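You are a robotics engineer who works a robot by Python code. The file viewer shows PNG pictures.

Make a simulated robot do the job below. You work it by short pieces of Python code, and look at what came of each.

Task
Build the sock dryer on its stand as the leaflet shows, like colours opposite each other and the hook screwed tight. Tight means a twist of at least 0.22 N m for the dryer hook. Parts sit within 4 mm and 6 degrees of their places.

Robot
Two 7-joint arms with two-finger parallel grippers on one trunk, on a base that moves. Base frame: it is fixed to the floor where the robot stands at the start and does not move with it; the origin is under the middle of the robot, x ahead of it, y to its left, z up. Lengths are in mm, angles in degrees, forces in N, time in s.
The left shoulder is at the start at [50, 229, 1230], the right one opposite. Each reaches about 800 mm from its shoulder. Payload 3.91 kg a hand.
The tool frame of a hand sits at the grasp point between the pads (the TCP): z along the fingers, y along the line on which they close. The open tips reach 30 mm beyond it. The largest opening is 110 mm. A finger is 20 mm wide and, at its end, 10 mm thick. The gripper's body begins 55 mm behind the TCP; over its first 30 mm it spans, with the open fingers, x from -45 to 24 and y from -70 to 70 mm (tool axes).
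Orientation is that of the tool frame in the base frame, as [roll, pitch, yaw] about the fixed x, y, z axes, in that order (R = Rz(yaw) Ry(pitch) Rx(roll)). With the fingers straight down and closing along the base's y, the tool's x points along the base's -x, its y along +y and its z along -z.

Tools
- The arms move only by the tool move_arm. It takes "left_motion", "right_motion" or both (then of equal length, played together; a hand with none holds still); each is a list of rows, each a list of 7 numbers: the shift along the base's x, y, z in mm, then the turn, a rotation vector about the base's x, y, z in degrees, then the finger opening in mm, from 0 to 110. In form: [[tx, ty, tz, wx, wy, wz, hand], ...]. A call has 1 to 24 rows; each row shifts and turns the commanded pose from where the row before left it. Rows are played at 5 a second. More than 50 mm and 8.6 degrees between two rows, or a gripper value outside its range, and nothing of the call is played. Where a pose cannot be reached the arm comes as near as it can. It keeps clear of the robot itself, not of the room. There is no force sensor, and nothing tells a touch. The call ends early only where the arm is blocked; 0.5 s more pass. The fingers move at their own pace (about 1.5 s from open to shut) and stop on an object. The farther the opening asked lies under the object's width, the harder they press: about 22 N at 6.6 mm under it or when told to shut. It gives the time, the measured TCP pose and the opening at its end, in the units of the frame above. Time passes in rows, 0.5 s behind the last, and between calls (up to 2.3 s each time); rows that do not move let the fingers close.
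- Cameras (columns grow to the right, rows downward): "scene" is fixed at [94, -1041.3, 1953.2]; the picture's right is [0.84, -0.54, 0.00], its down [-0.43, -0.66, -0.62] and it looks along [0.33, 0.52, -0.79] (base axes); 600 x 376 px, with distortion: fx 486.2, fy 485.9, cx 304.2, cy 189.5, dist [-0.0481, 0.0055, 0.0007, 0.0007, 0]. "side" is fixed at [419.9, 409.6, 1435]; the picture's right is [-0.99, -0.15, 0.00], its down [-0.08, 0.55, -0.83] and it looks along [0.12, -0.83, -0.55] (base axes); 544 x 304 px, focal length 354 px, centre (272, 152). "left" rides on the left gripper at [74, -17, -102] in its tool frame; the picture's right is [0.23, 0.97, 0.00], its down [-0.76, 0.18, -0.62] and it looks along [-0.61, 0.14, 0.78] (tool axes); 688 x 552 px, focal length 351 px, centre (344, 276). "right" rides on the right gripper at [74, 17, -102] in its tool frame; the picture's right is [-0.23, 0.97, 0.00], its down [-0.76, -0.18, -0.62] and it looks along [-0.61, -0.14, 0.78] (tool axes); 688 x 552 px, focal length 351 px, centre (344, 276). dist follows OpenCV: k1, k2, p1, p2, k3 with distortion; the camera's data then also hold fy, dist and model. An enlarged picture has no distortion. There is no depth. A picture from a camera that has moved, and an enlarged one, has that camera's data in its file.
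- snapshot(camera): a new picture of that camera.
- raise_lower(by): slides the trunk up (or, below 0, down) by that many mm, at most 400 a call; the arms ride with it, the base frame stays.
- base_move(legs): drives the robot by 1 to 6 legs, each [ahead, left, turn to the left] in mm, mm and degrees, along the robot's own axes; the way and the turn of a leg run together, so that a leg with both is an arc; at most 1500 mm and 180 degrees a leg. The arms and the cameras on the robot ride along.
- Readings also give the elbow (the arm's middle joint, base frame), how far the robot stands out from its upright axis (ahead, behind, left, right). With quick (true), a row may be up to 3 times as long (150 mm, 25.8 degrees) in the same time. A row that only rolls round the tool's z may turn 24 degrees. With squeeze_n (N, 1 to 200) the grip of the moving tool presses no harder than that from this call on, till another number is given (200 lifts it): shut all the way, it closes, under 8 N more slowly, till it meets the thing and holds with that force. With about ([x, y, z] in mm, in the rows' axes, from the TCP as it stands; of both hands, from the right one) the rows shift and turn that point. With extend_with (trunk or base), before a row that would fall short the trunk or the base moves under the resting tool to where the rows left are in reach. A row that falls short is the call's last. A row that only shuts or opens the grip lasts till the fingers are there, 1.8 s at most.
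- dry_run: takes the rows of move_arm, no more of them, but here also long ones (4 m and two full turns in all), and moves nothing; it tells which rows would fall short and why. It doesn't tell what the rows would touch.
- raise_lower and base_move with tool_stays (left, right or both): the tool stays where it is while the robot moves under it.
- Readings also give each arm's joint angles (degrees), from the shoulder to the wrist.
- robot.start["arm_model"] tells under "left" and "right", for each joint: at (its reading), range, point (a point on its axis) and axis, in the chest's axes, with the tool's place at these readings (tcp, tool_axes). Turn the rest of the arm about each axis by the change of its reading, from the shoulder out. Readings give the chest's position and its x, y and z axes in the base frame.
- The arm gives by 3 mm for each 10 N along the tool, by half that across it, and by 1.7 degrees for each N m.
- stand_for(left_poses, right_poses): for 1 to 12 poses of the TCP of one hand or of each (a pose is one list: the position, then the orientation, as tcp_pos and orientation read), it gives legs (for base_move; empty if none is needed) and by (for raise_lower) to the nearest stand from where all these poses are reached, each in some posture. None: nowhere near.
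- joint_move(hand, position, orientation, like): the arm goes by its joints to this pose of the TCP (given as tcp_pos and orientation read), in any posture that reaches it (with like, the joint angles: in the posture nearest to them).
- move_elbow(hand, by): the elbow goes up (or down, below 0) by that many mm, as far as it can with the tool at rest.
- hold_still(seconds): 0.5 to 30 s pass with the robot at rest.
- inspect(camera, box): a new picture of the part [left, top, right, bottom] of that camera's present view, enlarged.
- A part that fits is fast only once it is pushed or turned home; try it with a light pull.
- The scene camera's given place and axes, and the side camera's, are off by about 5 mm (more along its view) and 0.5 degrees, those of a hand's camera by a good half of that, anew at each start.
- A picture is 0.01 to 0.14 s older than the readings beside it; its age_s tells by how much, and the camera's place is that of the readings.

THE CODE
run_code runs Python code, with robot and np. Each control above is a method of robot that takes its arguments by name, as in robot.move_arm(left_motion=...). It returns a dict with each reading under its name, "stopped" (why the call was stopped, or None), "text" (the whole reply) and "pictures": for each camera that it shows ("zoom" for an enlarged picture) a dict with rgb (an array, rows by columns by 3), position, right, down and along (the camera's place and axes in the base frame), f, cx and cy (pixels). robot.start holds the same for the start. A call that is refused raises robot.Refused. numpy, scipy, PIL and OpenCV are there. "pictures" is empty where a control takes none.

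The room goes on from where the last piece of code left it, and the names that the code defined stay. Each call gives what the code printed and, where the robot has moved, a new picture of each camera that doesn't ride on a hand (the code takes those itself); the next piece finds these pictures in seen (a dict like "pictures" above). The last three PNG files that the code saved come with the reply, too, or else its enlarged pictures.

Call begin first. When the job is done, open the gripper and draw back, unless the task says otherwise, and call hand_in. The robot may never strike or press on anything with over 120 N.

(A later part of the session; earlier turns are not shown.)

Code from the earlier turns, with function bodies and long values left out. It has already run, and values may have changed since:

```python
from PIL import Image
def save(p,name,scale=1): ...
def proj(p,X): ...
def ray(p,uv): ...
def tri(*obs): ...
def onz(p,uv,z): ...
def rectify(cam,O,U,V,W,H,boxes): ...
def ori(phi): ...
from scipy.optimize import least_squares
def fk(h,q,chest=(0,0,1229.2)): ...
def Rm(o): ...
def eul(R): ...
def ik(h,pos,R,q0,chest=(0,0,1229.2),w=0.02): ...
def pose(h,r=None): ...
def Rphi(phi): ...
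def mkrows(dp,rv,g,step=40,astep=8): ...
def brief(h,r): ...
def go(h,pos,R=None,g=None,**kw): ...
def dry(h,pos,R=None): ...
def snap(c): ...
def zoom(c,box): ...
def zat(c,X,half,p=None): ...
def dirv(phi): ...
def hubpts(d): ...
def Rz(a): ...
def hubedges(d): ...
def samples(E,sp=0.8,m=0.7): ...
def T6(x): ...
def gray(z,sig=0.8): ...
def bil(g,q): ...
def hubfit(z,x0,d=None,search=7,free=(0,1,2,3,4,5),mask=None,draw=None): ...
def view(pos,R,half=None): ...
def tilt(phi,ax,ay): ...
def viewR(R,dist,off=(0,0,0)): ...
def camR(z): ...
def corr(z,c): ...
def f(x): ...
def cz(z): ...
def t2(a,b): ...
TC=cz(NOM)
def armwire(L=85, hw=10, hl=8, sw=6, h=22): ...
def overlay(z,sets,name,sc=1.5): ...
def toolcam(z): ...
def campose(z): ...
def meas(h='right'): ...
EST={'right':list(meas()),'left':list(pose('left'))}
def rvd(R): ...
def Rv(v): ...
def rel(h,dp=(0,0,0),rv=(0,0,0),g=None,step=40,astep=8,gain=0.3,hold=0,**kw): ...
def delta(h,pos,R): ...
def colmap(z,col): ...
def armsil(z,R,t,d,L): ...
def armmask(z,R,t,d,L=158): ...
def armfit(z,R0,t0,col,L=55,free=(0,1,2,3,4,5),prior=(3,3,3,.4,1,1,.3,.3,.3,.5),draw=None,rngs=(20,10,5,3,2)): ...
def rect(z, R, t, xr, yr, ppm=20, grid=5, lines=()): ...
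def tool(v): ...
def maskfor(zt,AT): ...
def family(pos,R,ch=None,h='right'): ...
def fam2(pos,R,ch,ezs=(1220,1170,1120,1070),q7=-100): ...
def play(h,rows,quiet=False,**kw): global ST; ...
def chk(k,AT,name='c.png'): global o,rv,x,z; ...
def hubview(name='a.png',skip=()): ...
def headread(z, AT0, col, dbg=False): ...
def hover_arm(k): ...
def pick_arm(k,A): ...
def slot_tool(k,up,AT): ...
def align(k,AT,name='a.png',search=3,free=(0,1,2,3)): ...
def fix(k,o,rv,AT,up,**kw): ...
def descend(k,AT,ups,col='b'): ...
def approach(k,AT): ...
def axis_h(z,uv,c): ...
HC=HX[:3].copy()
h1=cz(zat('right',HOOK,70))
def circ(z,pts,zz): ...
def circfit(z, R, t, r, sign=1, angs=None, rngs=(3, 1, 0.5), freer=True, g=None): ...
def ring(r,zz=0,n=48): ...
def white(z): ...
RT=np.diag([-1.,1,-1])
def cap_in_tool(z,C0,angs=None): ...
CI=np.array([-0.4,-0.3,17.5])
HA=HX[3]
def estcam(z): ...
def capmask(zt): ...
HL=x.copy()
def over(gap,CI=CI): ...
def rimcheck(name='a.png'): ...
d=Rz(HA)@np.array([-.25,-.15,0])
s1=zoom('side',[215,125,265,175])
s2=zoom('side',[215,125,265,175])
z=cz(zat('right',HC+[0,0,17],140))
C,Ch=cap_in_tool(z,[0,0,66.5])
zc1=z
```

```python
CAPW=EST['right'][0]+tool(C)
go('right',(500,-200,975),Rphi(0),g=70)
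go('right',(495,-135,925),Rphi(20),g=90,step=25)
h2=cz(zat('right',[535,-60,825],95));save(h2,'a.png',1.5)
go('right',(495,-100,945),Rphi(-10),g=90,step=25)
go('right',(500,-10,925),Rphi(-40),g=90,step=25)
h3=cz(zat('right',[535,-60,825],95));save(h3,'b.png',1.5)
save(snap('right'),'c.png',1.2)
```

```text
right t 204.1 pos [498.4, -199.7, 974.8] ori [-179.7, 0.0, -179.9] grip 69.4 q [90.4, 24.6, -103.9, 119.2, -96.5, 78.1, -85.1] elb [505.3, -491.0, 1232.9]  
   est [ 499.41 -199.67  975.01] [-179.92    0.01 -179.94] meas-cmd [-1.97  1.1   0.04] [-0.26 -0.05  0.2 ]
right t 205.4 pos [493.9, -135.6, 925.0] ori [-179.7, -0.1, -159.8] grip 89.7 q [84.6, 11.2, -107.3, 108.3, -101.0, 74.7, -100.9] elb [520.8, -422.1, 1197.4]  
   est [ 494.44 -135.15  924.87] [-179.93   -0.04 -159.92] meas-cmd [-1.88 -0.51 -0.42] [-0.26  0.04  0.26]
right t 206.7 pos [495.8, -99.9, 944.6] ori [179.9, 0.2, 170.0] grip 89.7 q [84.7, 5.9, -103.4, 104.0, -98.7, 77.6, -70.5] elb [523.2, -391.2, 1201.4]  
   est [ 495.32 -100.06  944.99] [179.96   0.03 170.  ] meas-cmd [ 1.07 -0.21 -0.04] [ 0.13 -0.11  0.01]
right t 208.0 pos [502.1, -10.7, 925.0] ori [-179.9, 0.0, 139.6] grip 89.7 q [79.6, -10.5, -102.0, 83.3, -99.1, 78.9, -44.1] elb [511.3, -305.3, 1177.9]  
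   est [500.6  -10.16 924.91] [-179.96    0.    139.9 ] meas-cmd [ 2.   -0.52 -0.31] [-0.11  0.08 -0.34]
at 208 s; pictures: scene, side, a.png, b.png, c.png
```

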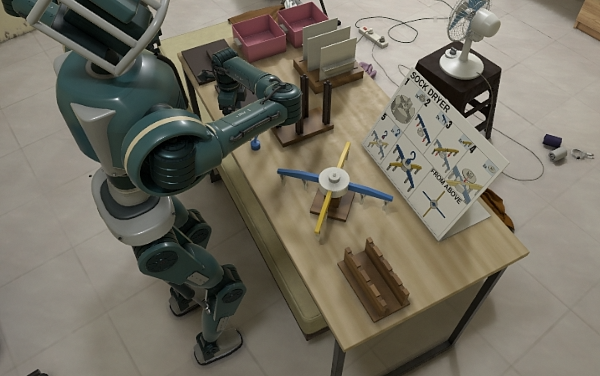

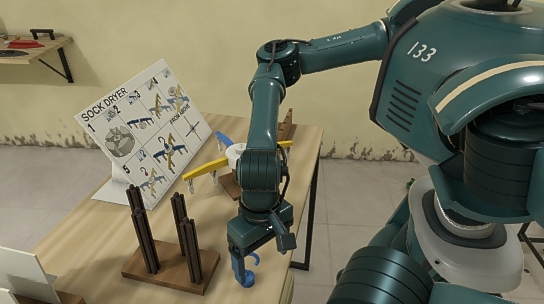

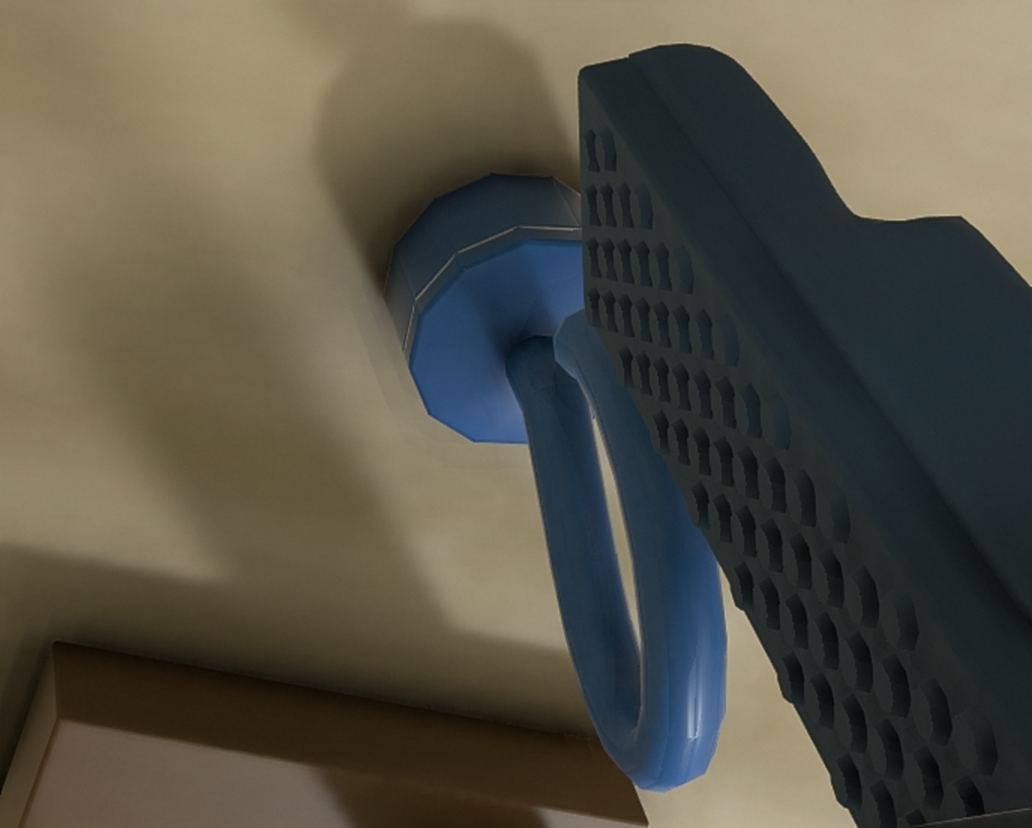

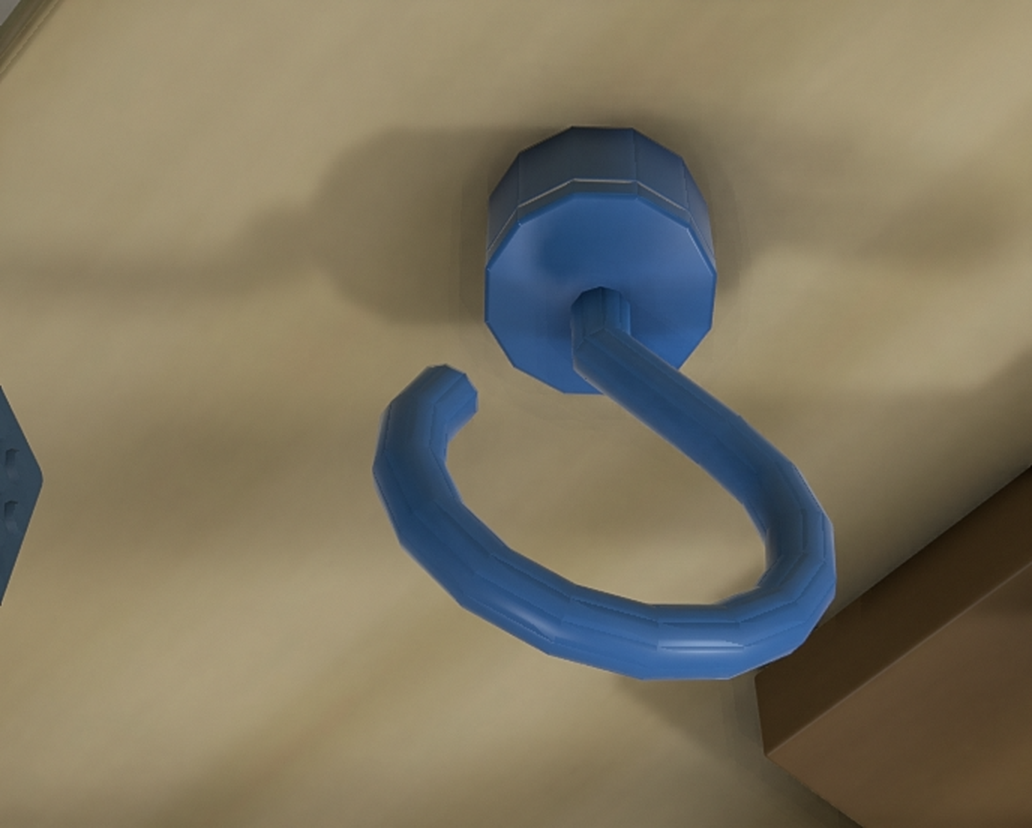

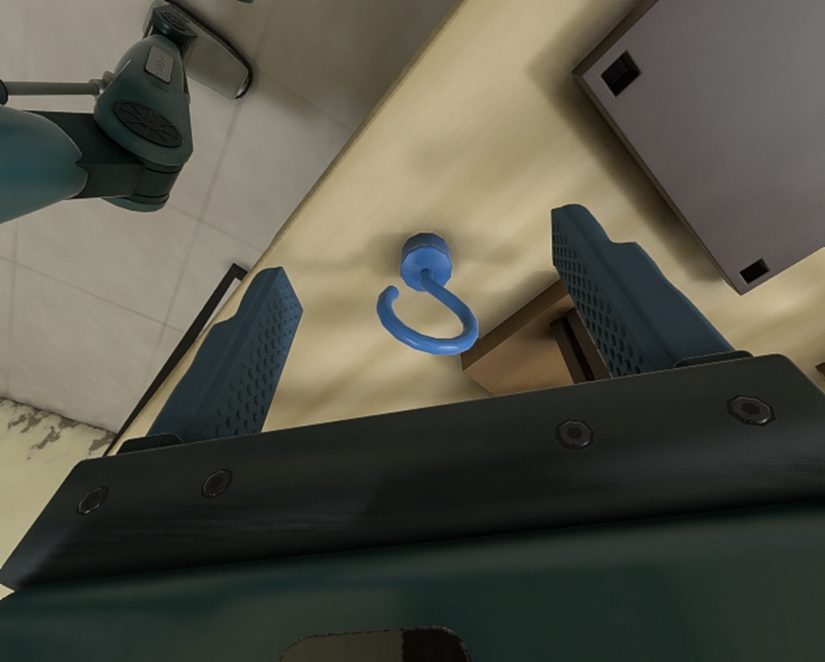

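```python
obs=[(h3,1.5,0,[(577,193),(636,193),(688,222),(717,274),(712,332),(565,393),(511,363),(485,319),(486,267),(520,219)]),
(h3,1.5,1,[(573,127),(633,128),(684,159),(518,155)]),
(h2,1.5,0,[(523,239),(462,269),(420,314),(409,367),(428,414),(476,442)]),(h2,1.5,1,[(493,174),(553,177),(433,200),(394,248)]),
(h1,1,0,[(326,102),(270,117),(226,157),(201,212),(203,263),(228,295),(273,306)])]
N0,e=tri((h3,np.array((600,297))/1.5),(h2,np.array((533,348))/1.5));print(N0,e)
def nutv(x,b): 
    a=np.radians(x[3]+30*np.arange(12));return np.c_[x[0]+x[4]*np.cos(a),x[1]+x[4]*np.sin(a),np.full(12,x[2]-b*x[5])]
def f(x):
    out=[]
    for z_,sc,b,pts in obs:
        q=proj(z_,nutv(x,b))
        for p in np.array(pts)/sc: d=q-p;out+=list(d[np.linalg.norm(d,axis=1).argmin()])
    return np.array(out)
s=min((least_squares(f,list(N0)+[a,16,24]) for a in (0,10,20)),key=lambda s:s.cost);print(s.x,np.std(s.fun));NX=s.x
def hookline(Rr=23,zc=37,a0=-50,a1=205):
    P=[np.array([0,0,0.]),np.array([0,0,10.])]+[np.array([Rr*np.cos(a),0,zc+Rr*np.sin(a)]) for a in np.radians(np.linspace(a0,a1,16))];return list(zip(P[:-1],P[1:]))
from scipy.ndimage import distance_transform_edt as edt
cl=[(h3,1.5,[(405,470),(432,530),(485,575),(565,617),(650,642),(725,642),(780,612),(800,560),(450,390)]),(h2,1.5,[(680,690),(672,590),(640,480),(655,765),(600,650)]),(h1,1,[(520,400),(510,320),(470,225),(410,155),(500,450)])]
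def f2(y):
    a=np.radians(np.linspace(-60,220,500));P=np.c_[y[1]*np.cos(a)+y[3],0*a,y[2]+y[1]*np.sin(a)]@Rz(y[0]).T+NX[:3];out=[]
    for z_,sc,pts in cl:
        q=proj(z_,P);out+=[np.linalg.norm(q-p,axis=1).min() for p in np.array(pts)/sc]
    return np.array(out)
s2=least_squares(f2,[25,23,37,0],diff_step=1e-2);print(s2.x,s2.fun);RG=s2.x
def nutwire(r,h,ph):
    P=[np.array([r*np.cos(a),r*np.sin(a),0]) for a in np.radians(ph+30*np.arange(13))];T=list(zip(P[:-1],P[1:]));return T+[(a-[0,0,h],b-[0,0,h]) for a,b in T]
overlay(h3,[(nutwire(NX[4],NX[5],NX[3]-RG[0])+hookline(RG[1],RG[2]),Rz(RG[0]),NX[:3],(255,0,0))],'a.png')
overlay(h2,[(nutwire(NX[4],NX[5],NX[3]-RG[0])+hookline(RG[1],RG[2]),Rz(RG[0]),NX[:3],(255,0,0))],'b.png',1)
B3=cz(snap('right'));print('post rack corner',onz(B3,(463/1.2,366/1.2),795))
```

```text
[540.92 -52.83 799.55] [0.86, 0.86]
[540.68 -53.38 798.66 -11.81  15.89  18.59] 4.263481192677815
[18.69 23.86 46.79  0.05] [ 1.98  1.01  0.93  1.11  1.72  4.23  4.17  4.53  3.73  1.3   3.72 11.72  2.13  1.7   4.79  2.36  6.11  6.28  9.44]
post rack corner [ 614.77 -102.83  795.  ]
at 208 s; pictures: a.png, b.png
```

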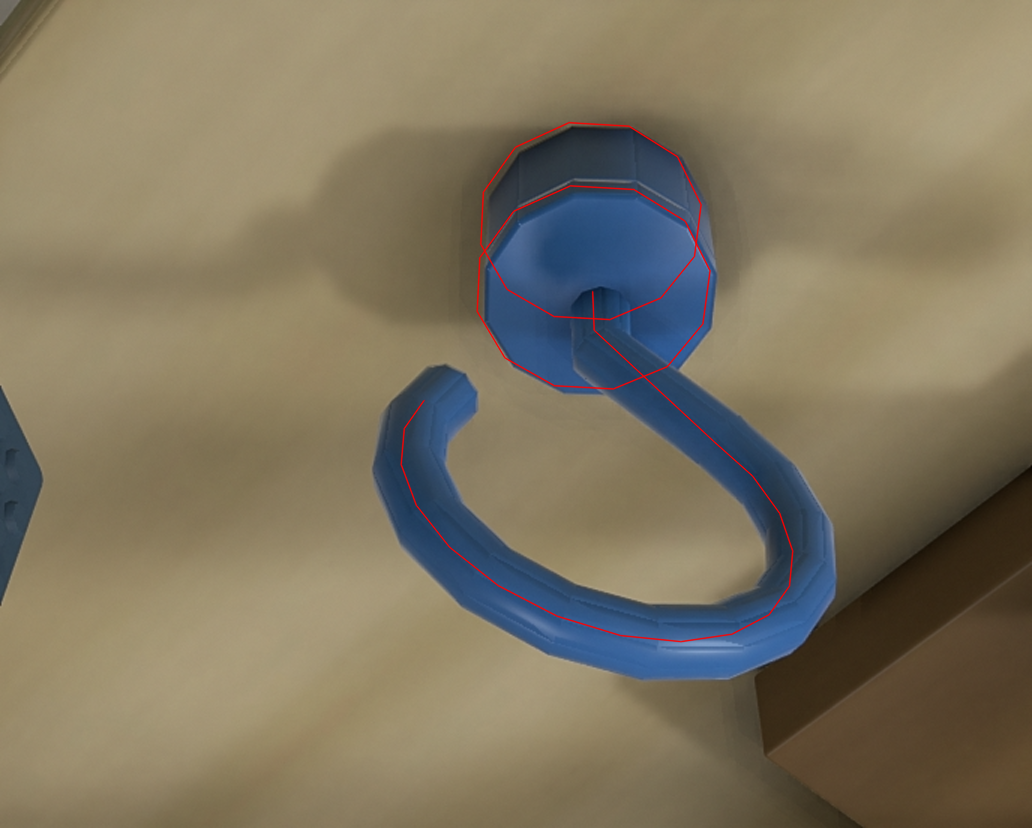

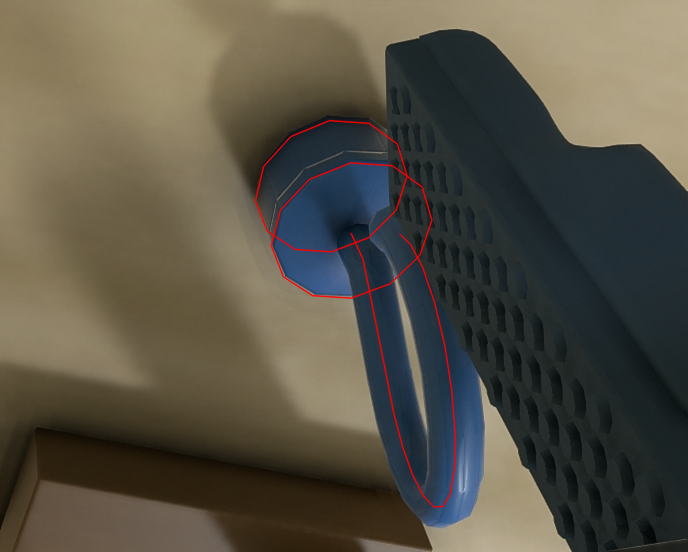

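```python
PHK=18.4
go('right',(NX[0],NX[1],930),Rphi(PHK),g=50,step=15)
go('right',(NX[0],NX[1],885),Rphi(PHK),g=44,step=10)
z=cz(zat('right',NX[:3]+[0,0,30],150));zt=toolcam(z)
def hookover(zt,N,name,yaw=0,sc=1.5): overlay(zt,[(nutwire(15.9,20.5,0)+hookline(23.9,46.8),RT@Rz(yaw),np.array(N,float),(255,0,0))],name,sc)
p,R=EST['right'];N=R.T@(NX[:3]-p);print(N);hookover(zt,N,'a.png')
Image.fromarray(rect(zt,RT,N,(-25,25),(-25,25),16,lines=[(nutwire(15.9,0,0),(255,0,0))])).save('b.png')
```

```text
right t 209.9 pos [539.7, -54.8, 929.1] ori [179.8, -0.2, -161.4] grip 49.1 q [83.0, -2.8, -103.5, 85.8, -96.0, 76.2, -108.6] elb [521.0, -347.7, 1193.4]  
   est [540.52 -53.59 929.67] [ 179.94   -0.04 -161.56] meas-cmd [-0.55 -0.68 -1.12] [0.16 0.19 0.14]
right t 211.2 pos [541.5, -54.5, 884.3] ori [179.8, -0.2, -161.4] grip 43.3 q [78.6, -4.2, -107.0, 81.6, -99.2, 72.5, -109.8] elb [516.4, -337.5, 1167.1]  
   est [540.92 -53.49 884.96] [ 179.95   -0.05 -161.55] meas-cmd [ 0.78 -0.36 -0.12] [0.12 0.22 0.18]
[ 0.11  0.09 86.3 ]
at 211 s; pictures: scene, side, a.png, b.png
```

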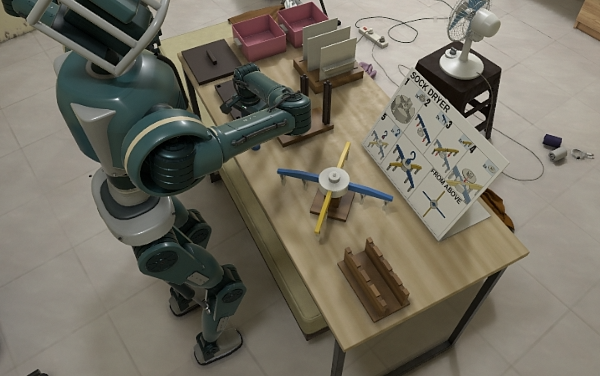

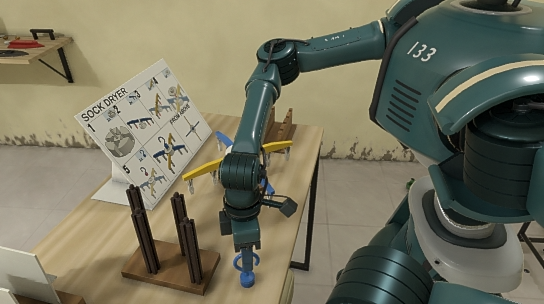

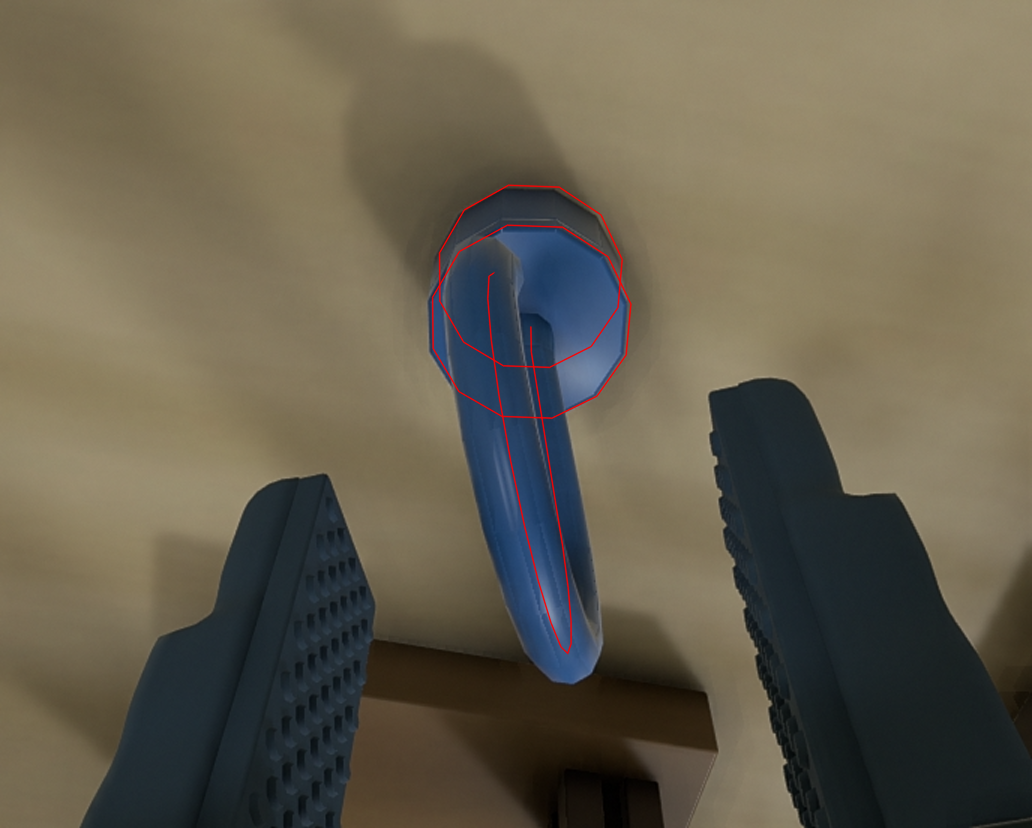

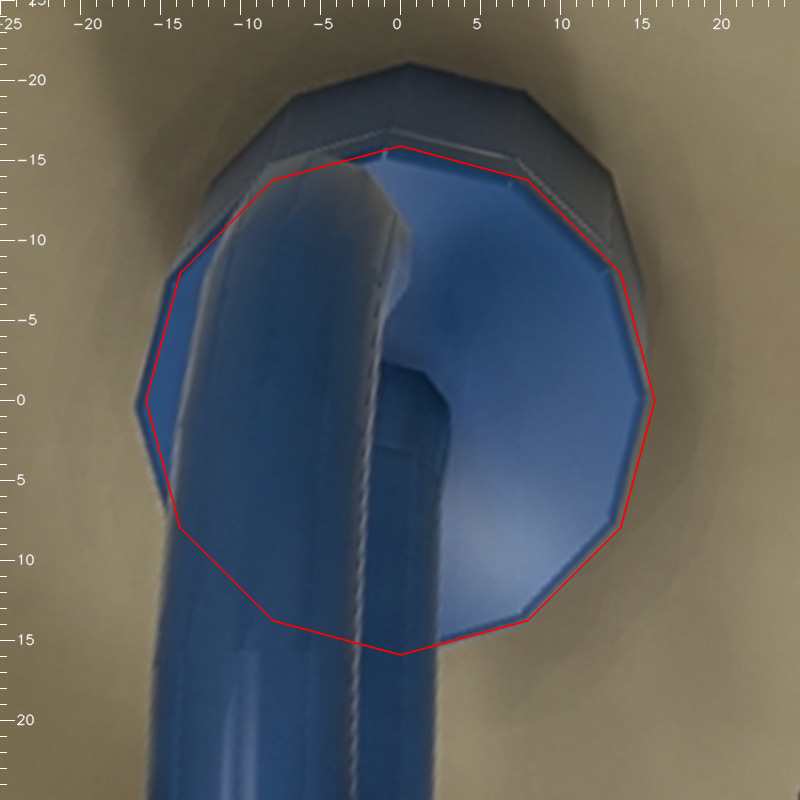

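```python
d=tool([N[0],N[1]-.3,0]);d[2]=-40;rel('right',d,(0,0,-.4),g=36,step=8,gain=.2)
rel('right',(0,0,832.7-EST['right'][0][2]),step=4,gain=.2,hold=1)
z=cz(zat('right',NX[:3]+[0,0,10],130));zt=toolcam(z)
N=np.array([0,0,34.]);hookover(zt,N,'a.png')
Image.fromarray(rect(zt,RT,N,(-25,25),(-25,25),16,lines=[(nutwire(16,0,0),(255,0,0))])).save('b.png')
save(zoom('side',[215,215,285,295]),'c.png',2)
```

```text
right t 212.7 pos [540.4, -52.6, 845.3] ori [-179.8, 0.2, -162.0] grip 35.7 q [74.5, -5.8, -110.1, 77.2, -102.1, 69.2, -110.2] elb [507.0, -331.5, 1145.7]  
   est [540.74 -53.55 845.04] [ 179.99   -0.01 -161.95] meas-cmd [-0.67  0.85  0.39] [-0.17 -0.28 -0.01]
right t 213.9 pos [540.3, -52.7, 833.0] ori [-179.8, 0.2, -162.0] grip 35.7 q [73.1, -6.3, -110.9, 75.4, -102.7, 68.1, -110.9] elb [504.7, -326.8, 1140.4]  
   est [540.71 -53.34 832.73] [-179.96    0.03 -161.95] meas-cmd [-0.19  1.06  0.17] [-0.15 -0.27 -0.01]
at 214 s; pictures: scene, side, a.png, b.png, c.png
```

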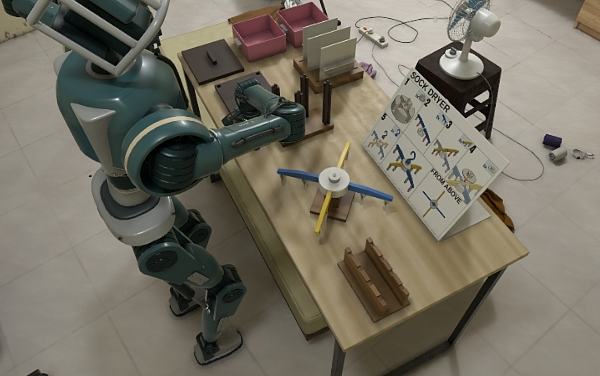

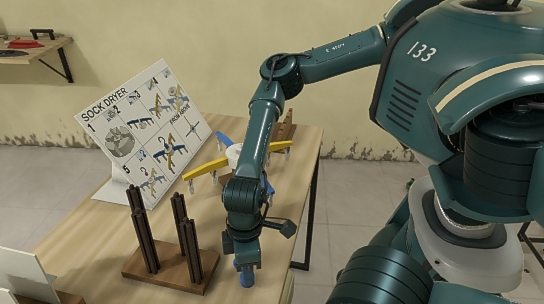

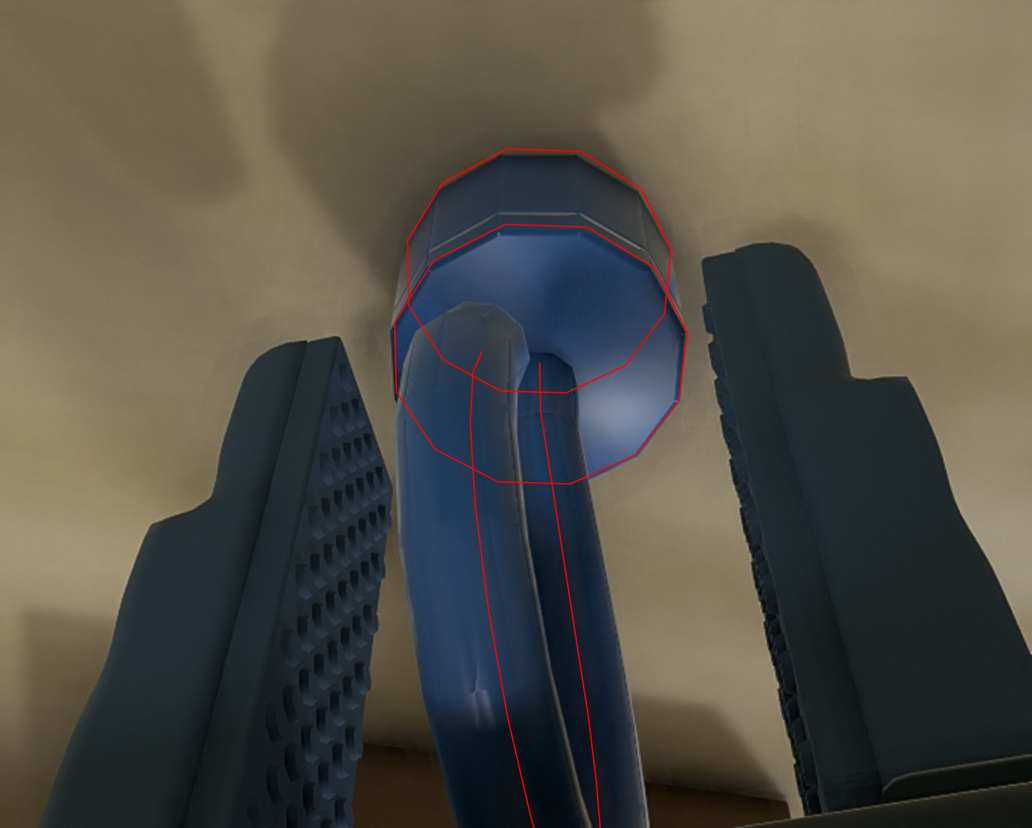

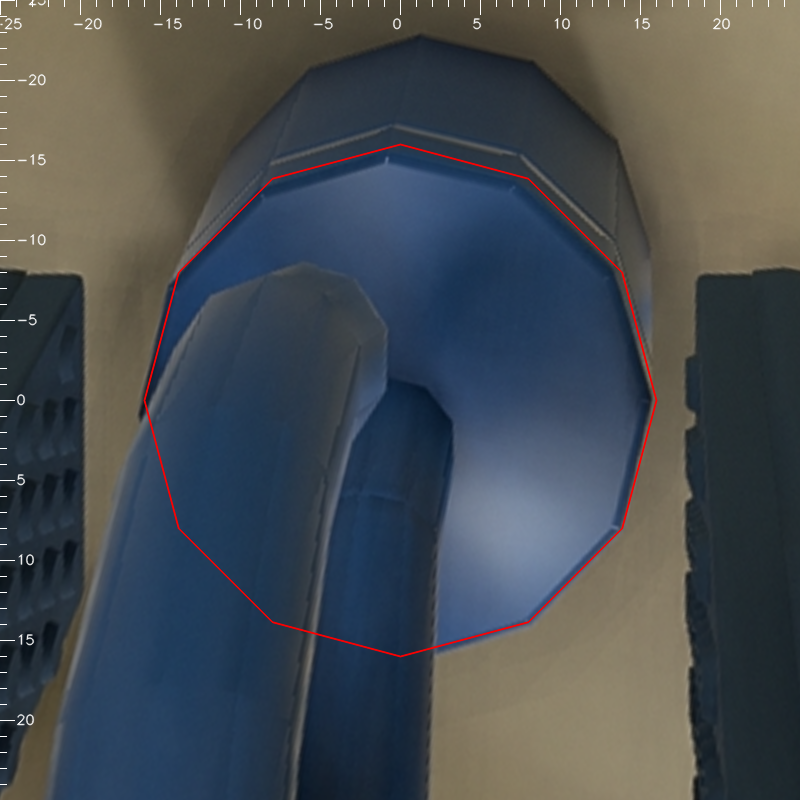

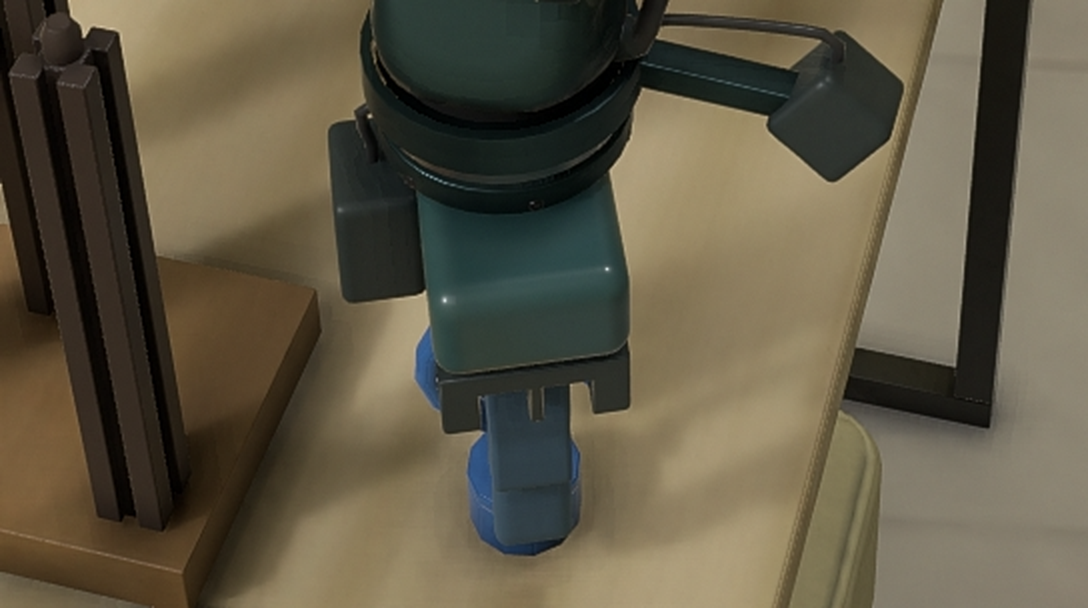

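```python
rel('right',tool([-.25,0,0]),gain=0,quiet=True)
rel('right',g=0,gain=.1)
rel('right',(0,0,25),step=5)
z=cz(zat('right',NX[:3]+[0,0,35],130));zt=toolcam(z);ZH0=zt
N=np.array([0,0,34.]);hookover(zt,N,'a.png')
Image.fromarray(rect(zt,RT,N,(-25,25),(-25,25),16,lines=[(nutwire(16,0,0),(255,0,0))])).save('b.png')
save(zoom('side',[215,215,285,295]),'c.png',2)
```

```text
right t 214.9 pos [538.7, -54.2, 835.2] ori [-179.9, 0.2, -162.0] grip 7.7 q [73.3, -6.3, -110.8, 75.5, -102.7, 68.2, -110.9] elb [506.5, -330.8, 1141.3]  
   est [540.82 -53.31 832.85] [-179.95    0.05 -161.95] meas-cmd [-1.27 -0.47  1.17] [-0.02 -0.18 -0.03]
right t 216.4 pos [541.2, -52.8, 857.4] ori [-179.8, 0.2, -162.0] grip 7.8 q [75.8, -5.4, -109.3, 78.7, -101.3, 70.2, -109.8] elb [510.4, -333.0, 1151.6]  
   est [540.77 -53.41 857.56] [-179.92    0.09 -161.96] meas-cmd [-0.14 -0.35 -0.98] [-0.07 -0.16 -0.01]
at 216 s; pictures: scene, side, a.png, b.png, c.png
```

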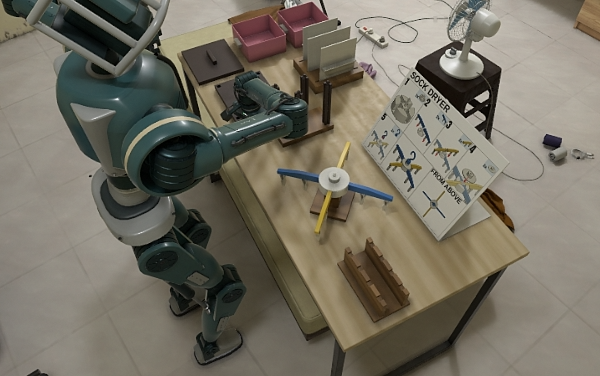

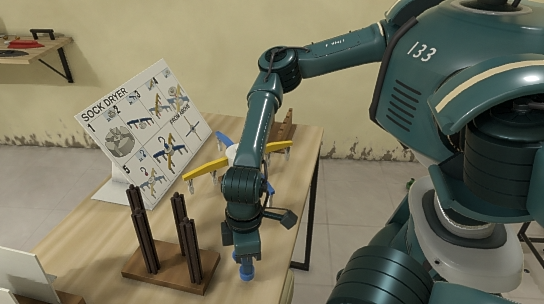

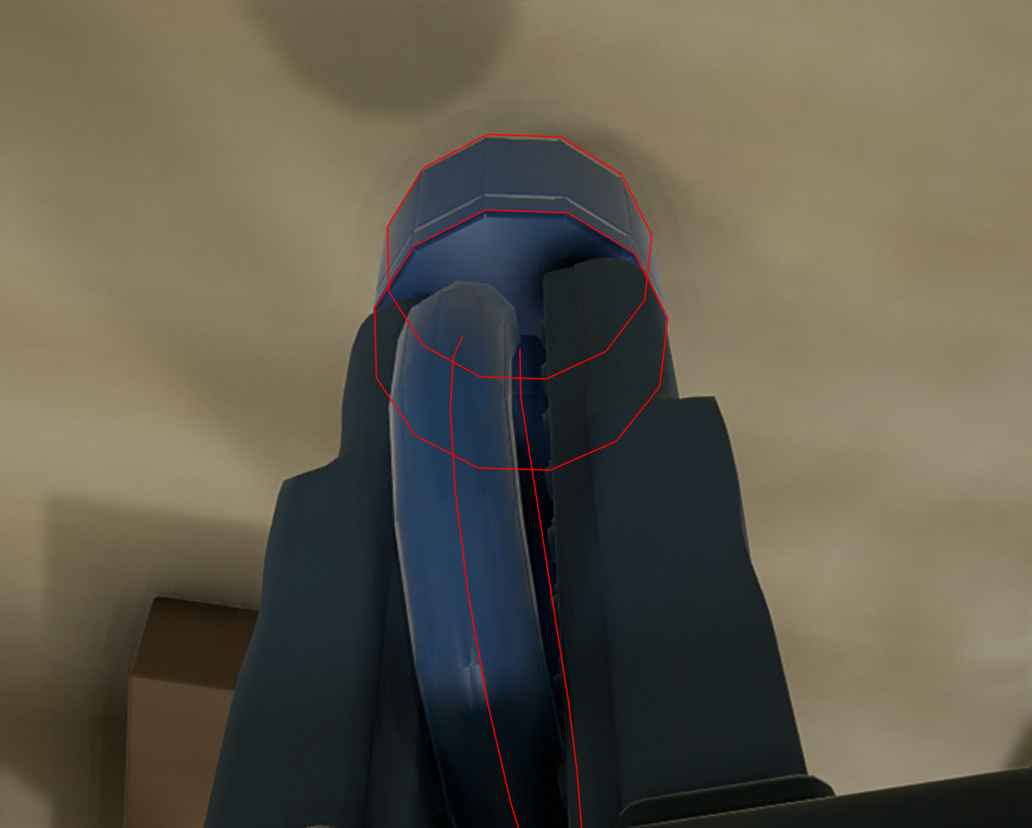

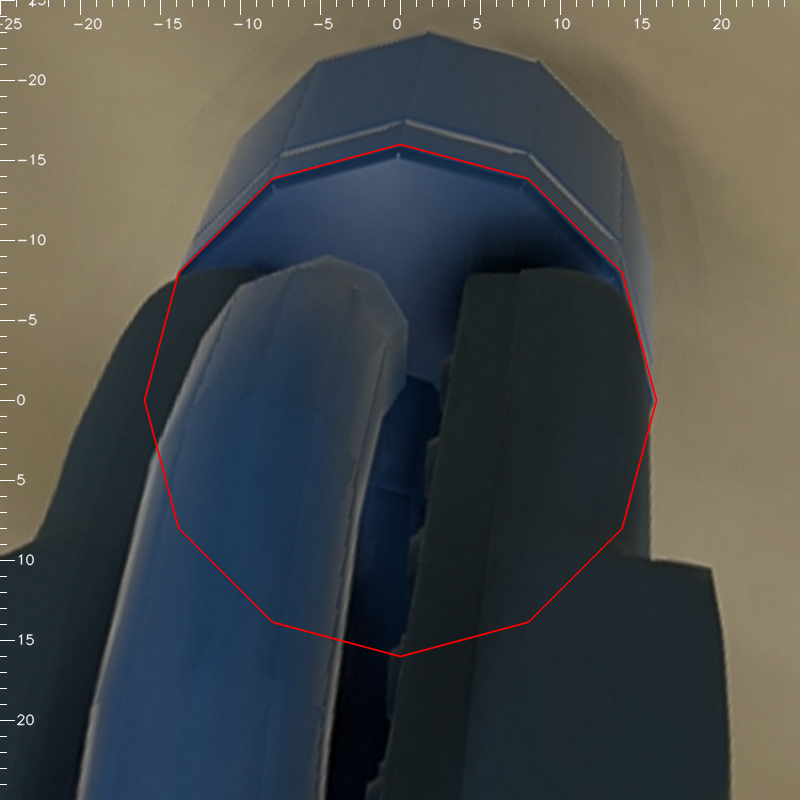

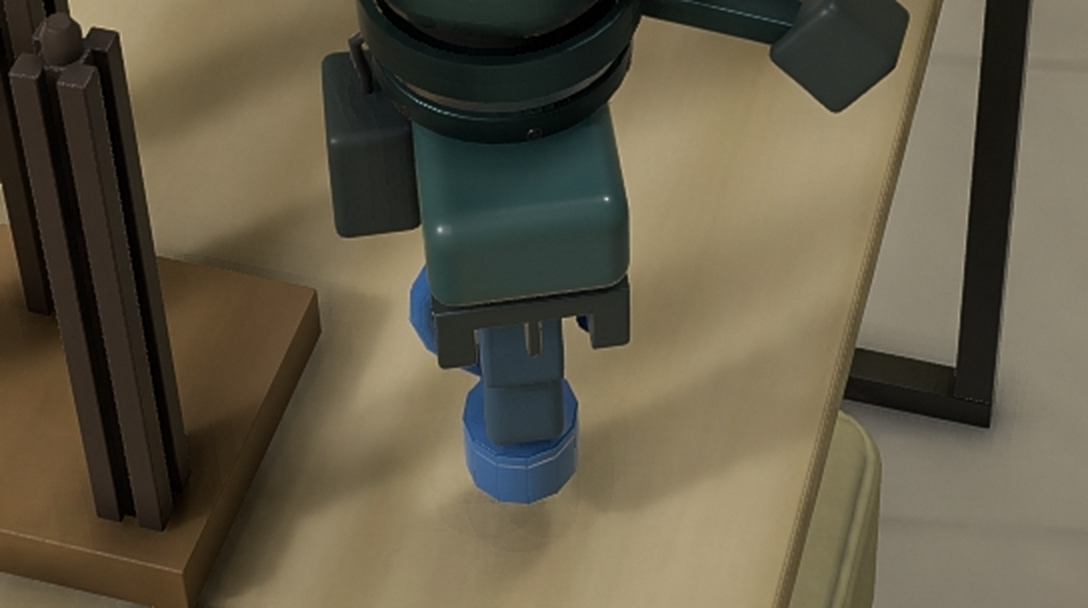

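```python
STUD=np.array([620.9,-377.7,922.7])
go('right',(NX[0],NX[1],1010),Rphi(PHK),step=25)
go('right',(STUD[0],STUD[1],1005),Rphi(10),step=30)
go('right',(STUD[0],STUD[1],985),Rphi(10),step=5,hold=1)
BOX=[218,118,262,165]
def capmeas(z,C0,skip=(-25,25)):
    zt=toolcam(z);C=np.array(C0,float);angs=np.r_[np.arange(70,291,3.)]
    for i in range(3):
        D,r,n,e=circfit(zt,RT,C+[0,0,14],43.35,1,g=white(zt),rngs=(4,1,.5),angs=angs)
        cam=TC['position'];D=cam+(D-cam)*43.35/r;C=D-[0,0,14]
    return C,n,e
def look(name=None):
    z=cz(zat('right',CAPW,150));C0=EST['right'][1].T@(CAPW-EST['right'][0]);C,n,e=capmeas(z,C0)
    print('cap top in tool',C,n,e,'world',EST['right'][0]+tool(C))
    if name: overlay(toolcam(z),[(ring(16)+ring(43.3,-14),RT,C,(255,0,0)),(nutwire(16,20.5,0),RT,N,(0,255,0))],name)
    return C,z
C,z=look('a.png');s1=zoom('side',BOX)
def turn(a,dz=0,astep=20,**kw):
    # roll about the tool's own axis; a<0 is clockwise from above
    ax=-EST['right'][1][:,2]
    return rel('right',(0,0,dz),ax*a,astep=astep,**kw)
turn(-180,gain=0,hold=1)
C,z=look('b.png');s2=zoom('side',BOX)
Image.fromarray(np.vstack([s1['rgb'],s2['rgb']])).resize((1088,1216),Image.LANCZOS).save('c.png')
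```

```text
right t 218.2 pos [540.9, -54.2, 1010.8] ori [179.8, -0.2, -162.0] grip 7.8 q [90.6, -1.5, -96.6, 89.4, -89.1, 83.2, -107.5] elb [524.7, -353.5, 1235.3]  
   est [ 540.87  -53.66 1010.34] [ 179.94   -0.04 -161.72] meas-cmd [ 0.63 -0.93  1.14] [ 0.15  0.18 -0.41]
right t 221.0 pos [621.1, -375.2, 1006.8] ori [179.6, 0.0, -169.8] grip 7.8 q [91.4, 49.9, -98.9, 103.7, -90.7, 82.0, -136.7] elb [425.5, -602.7, 1236.6]  
   est [ 620.87 -377.21 1005.42] [ 179.88   -0.01 -169.94] meas-cmd [-0.11  1.63  1.39] [0.4  0.11 0.19]
right t 222.3 pos [622.4, -377.9, 983.2] ori [179.9, -0.3, -170.2] grip 7.8 q [89.1, 49.5, -99.8, 102.9, -92.7, 79.9, -136.4] elb [428.7, -602.4, 1226.6]  
   est [ 621.21 -377.68  984.47] [ 179.95   -0.07 -170.08] meas-cmd [ 1.05  0.08 -1.77] [ 0.12  0.24 -0.25]
cap top in tool [ 0.17 -0.09 77.08] 67 0.24 world [ 620.96 -377.75  907.39]
right t 224.7 pos [622.7, -378.7, 984.6] ori [-179.9, 0.0, 9.9] grip 7.8 q [87.2, 49.9, -97.4, 103.1, -94.0, 81.0, 43.5] elb [426.6, -608.3, 1225.5]  
   est [ 621.21 -377.68  984.47] [-179.95    0.07    9.92] meas-cmd [ 0.44 -1.14  0.31] [ 0.06 -0.16 -0.01]
cap top in tool [ 2.48 -1.14 76.99] 65 0.268 world [ 623.36 -376.07  907.47]
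at 225 s; pictures: scene, side, a.png, b.png, c.png
```

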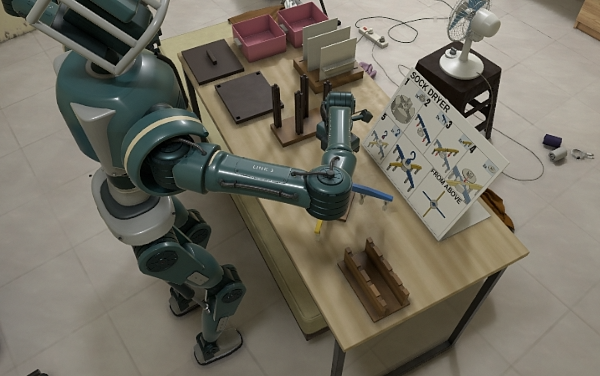

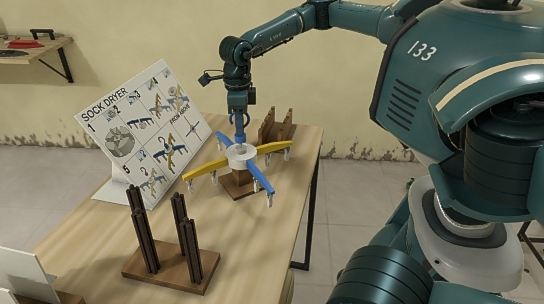

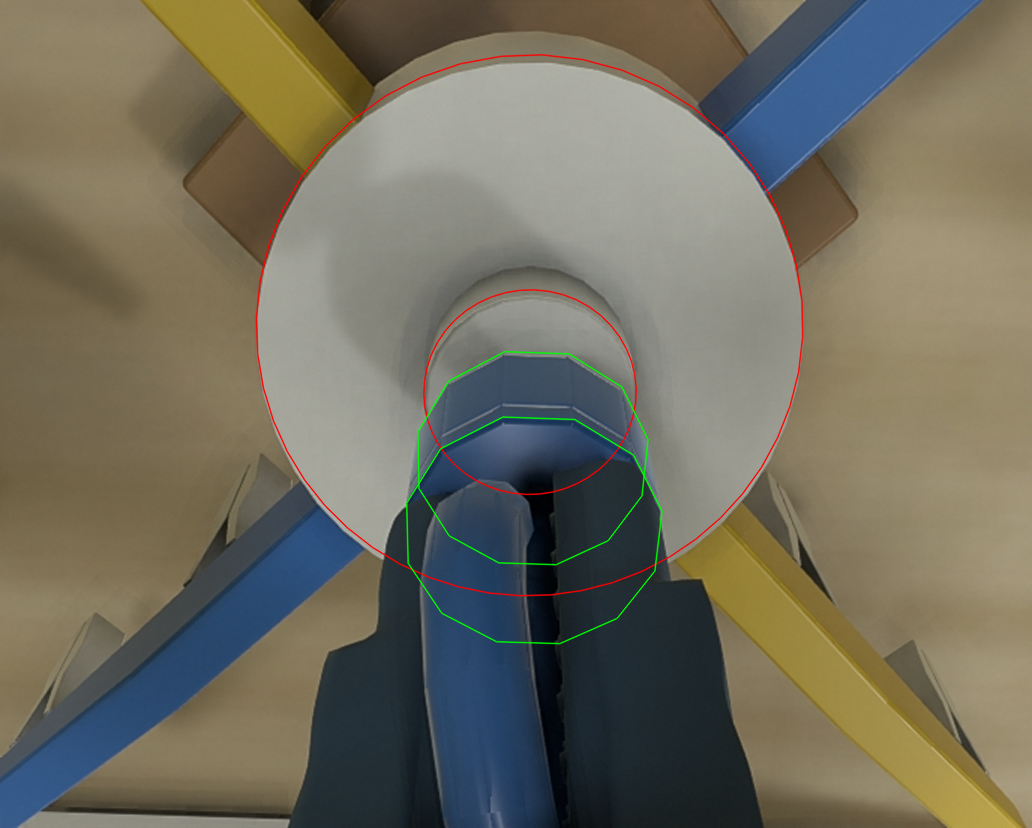

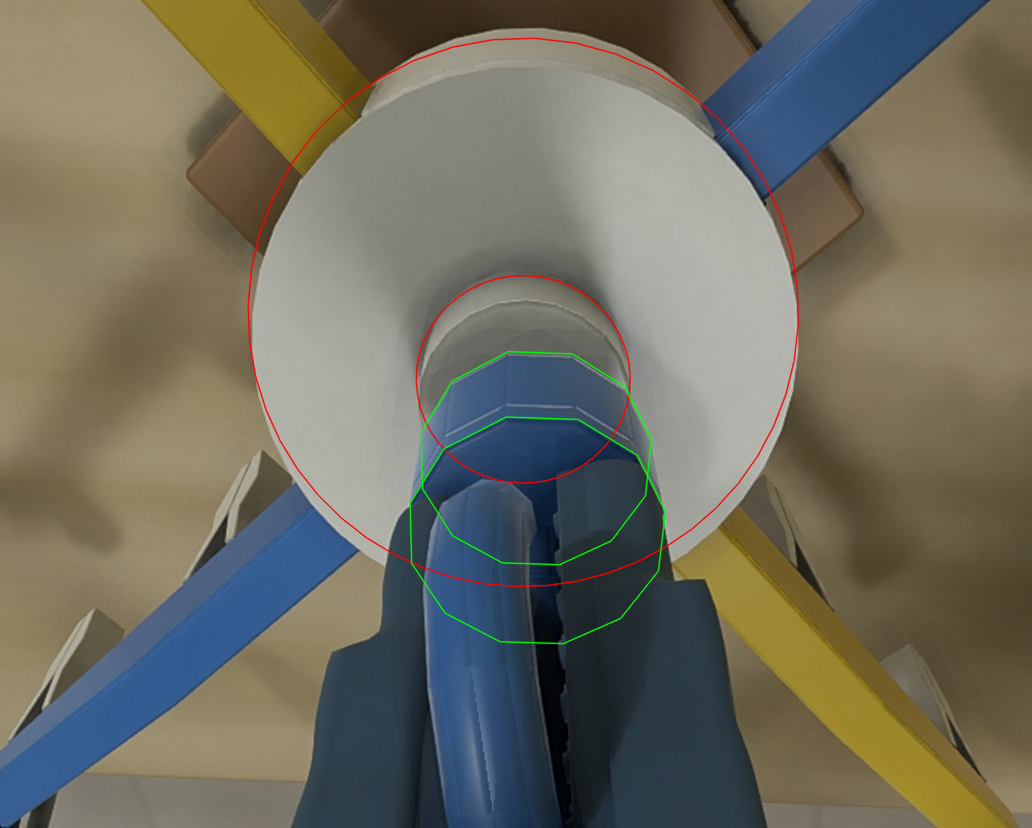

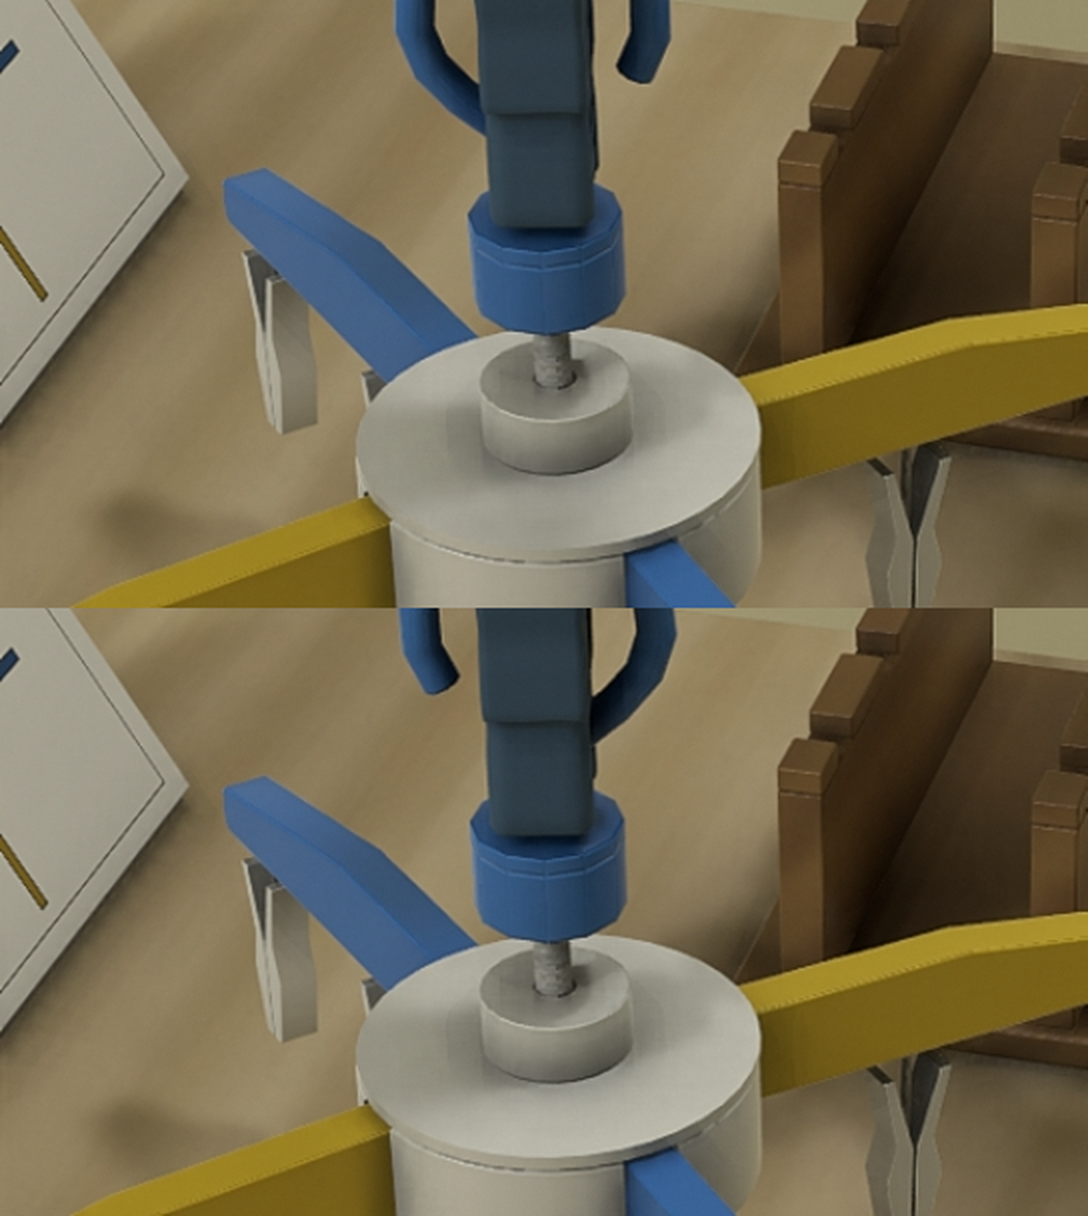

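```python
def capmeas(z,C0):
    zt=toolcam(z);C=np.array(C0,float);angs=np.r_[np.arange(45,128,2.),np.arange(208,300,2.)]
    for i in range(3):
        D,r,n,e=circfit(zt,RT,C+[0,0,14],43.35,1,g=white(zt),rngs=(3,1,.5),angs=angs)
        cam=TC['position'];D=cam+(D-cam)*43.35/r;C=D-[0,0,14]
    return C,n,e
C1,n,e=capmeas(zc1,[-.9,-1,66]);print(C1,n,e)
sp=onz(toolcam(zc1),np.array((525,452))/1.5,C1[2]-12.6);off=Rphi(HA)@(sp-C1);print('stud - cap (world)',off)
SOFF=np.array([off[0],off[1],0])
C,z=look()
turn(200,gain=0,hold=1)
C,z=look('a.png')
```

```text
[-0.81 -0.95 65.79] 86 0.047
stud - cap (world) [ 0.4  -0.16 12.6 ]
cap top in tool [-0.7  -1.56 75.85] 73 0.048 world [ 620.16 -376.21  908.62]
right t 227.6 pos [621.4, -378.1, 985.8] ori [179.9, -0.2, -150.3] grip 7.8 q [88.9, 49.5, -99.7, 102.9, -92.9, 80.1, -156.3] elb [428.3, -602.0, 1231.5]  
   est [ 621.21 -377.68  984.47] [ 179.93   -0.04 -150.08] meas-cmd [-0.07  0.02  0.91] [-0.06  0.17 -0.17]
cap top in tool [-1.37 -0.21 76.51] 64 0.048 world [ 622.41 -377.12  907.96]
at 228 s; pictures: scene, side, a.png
```

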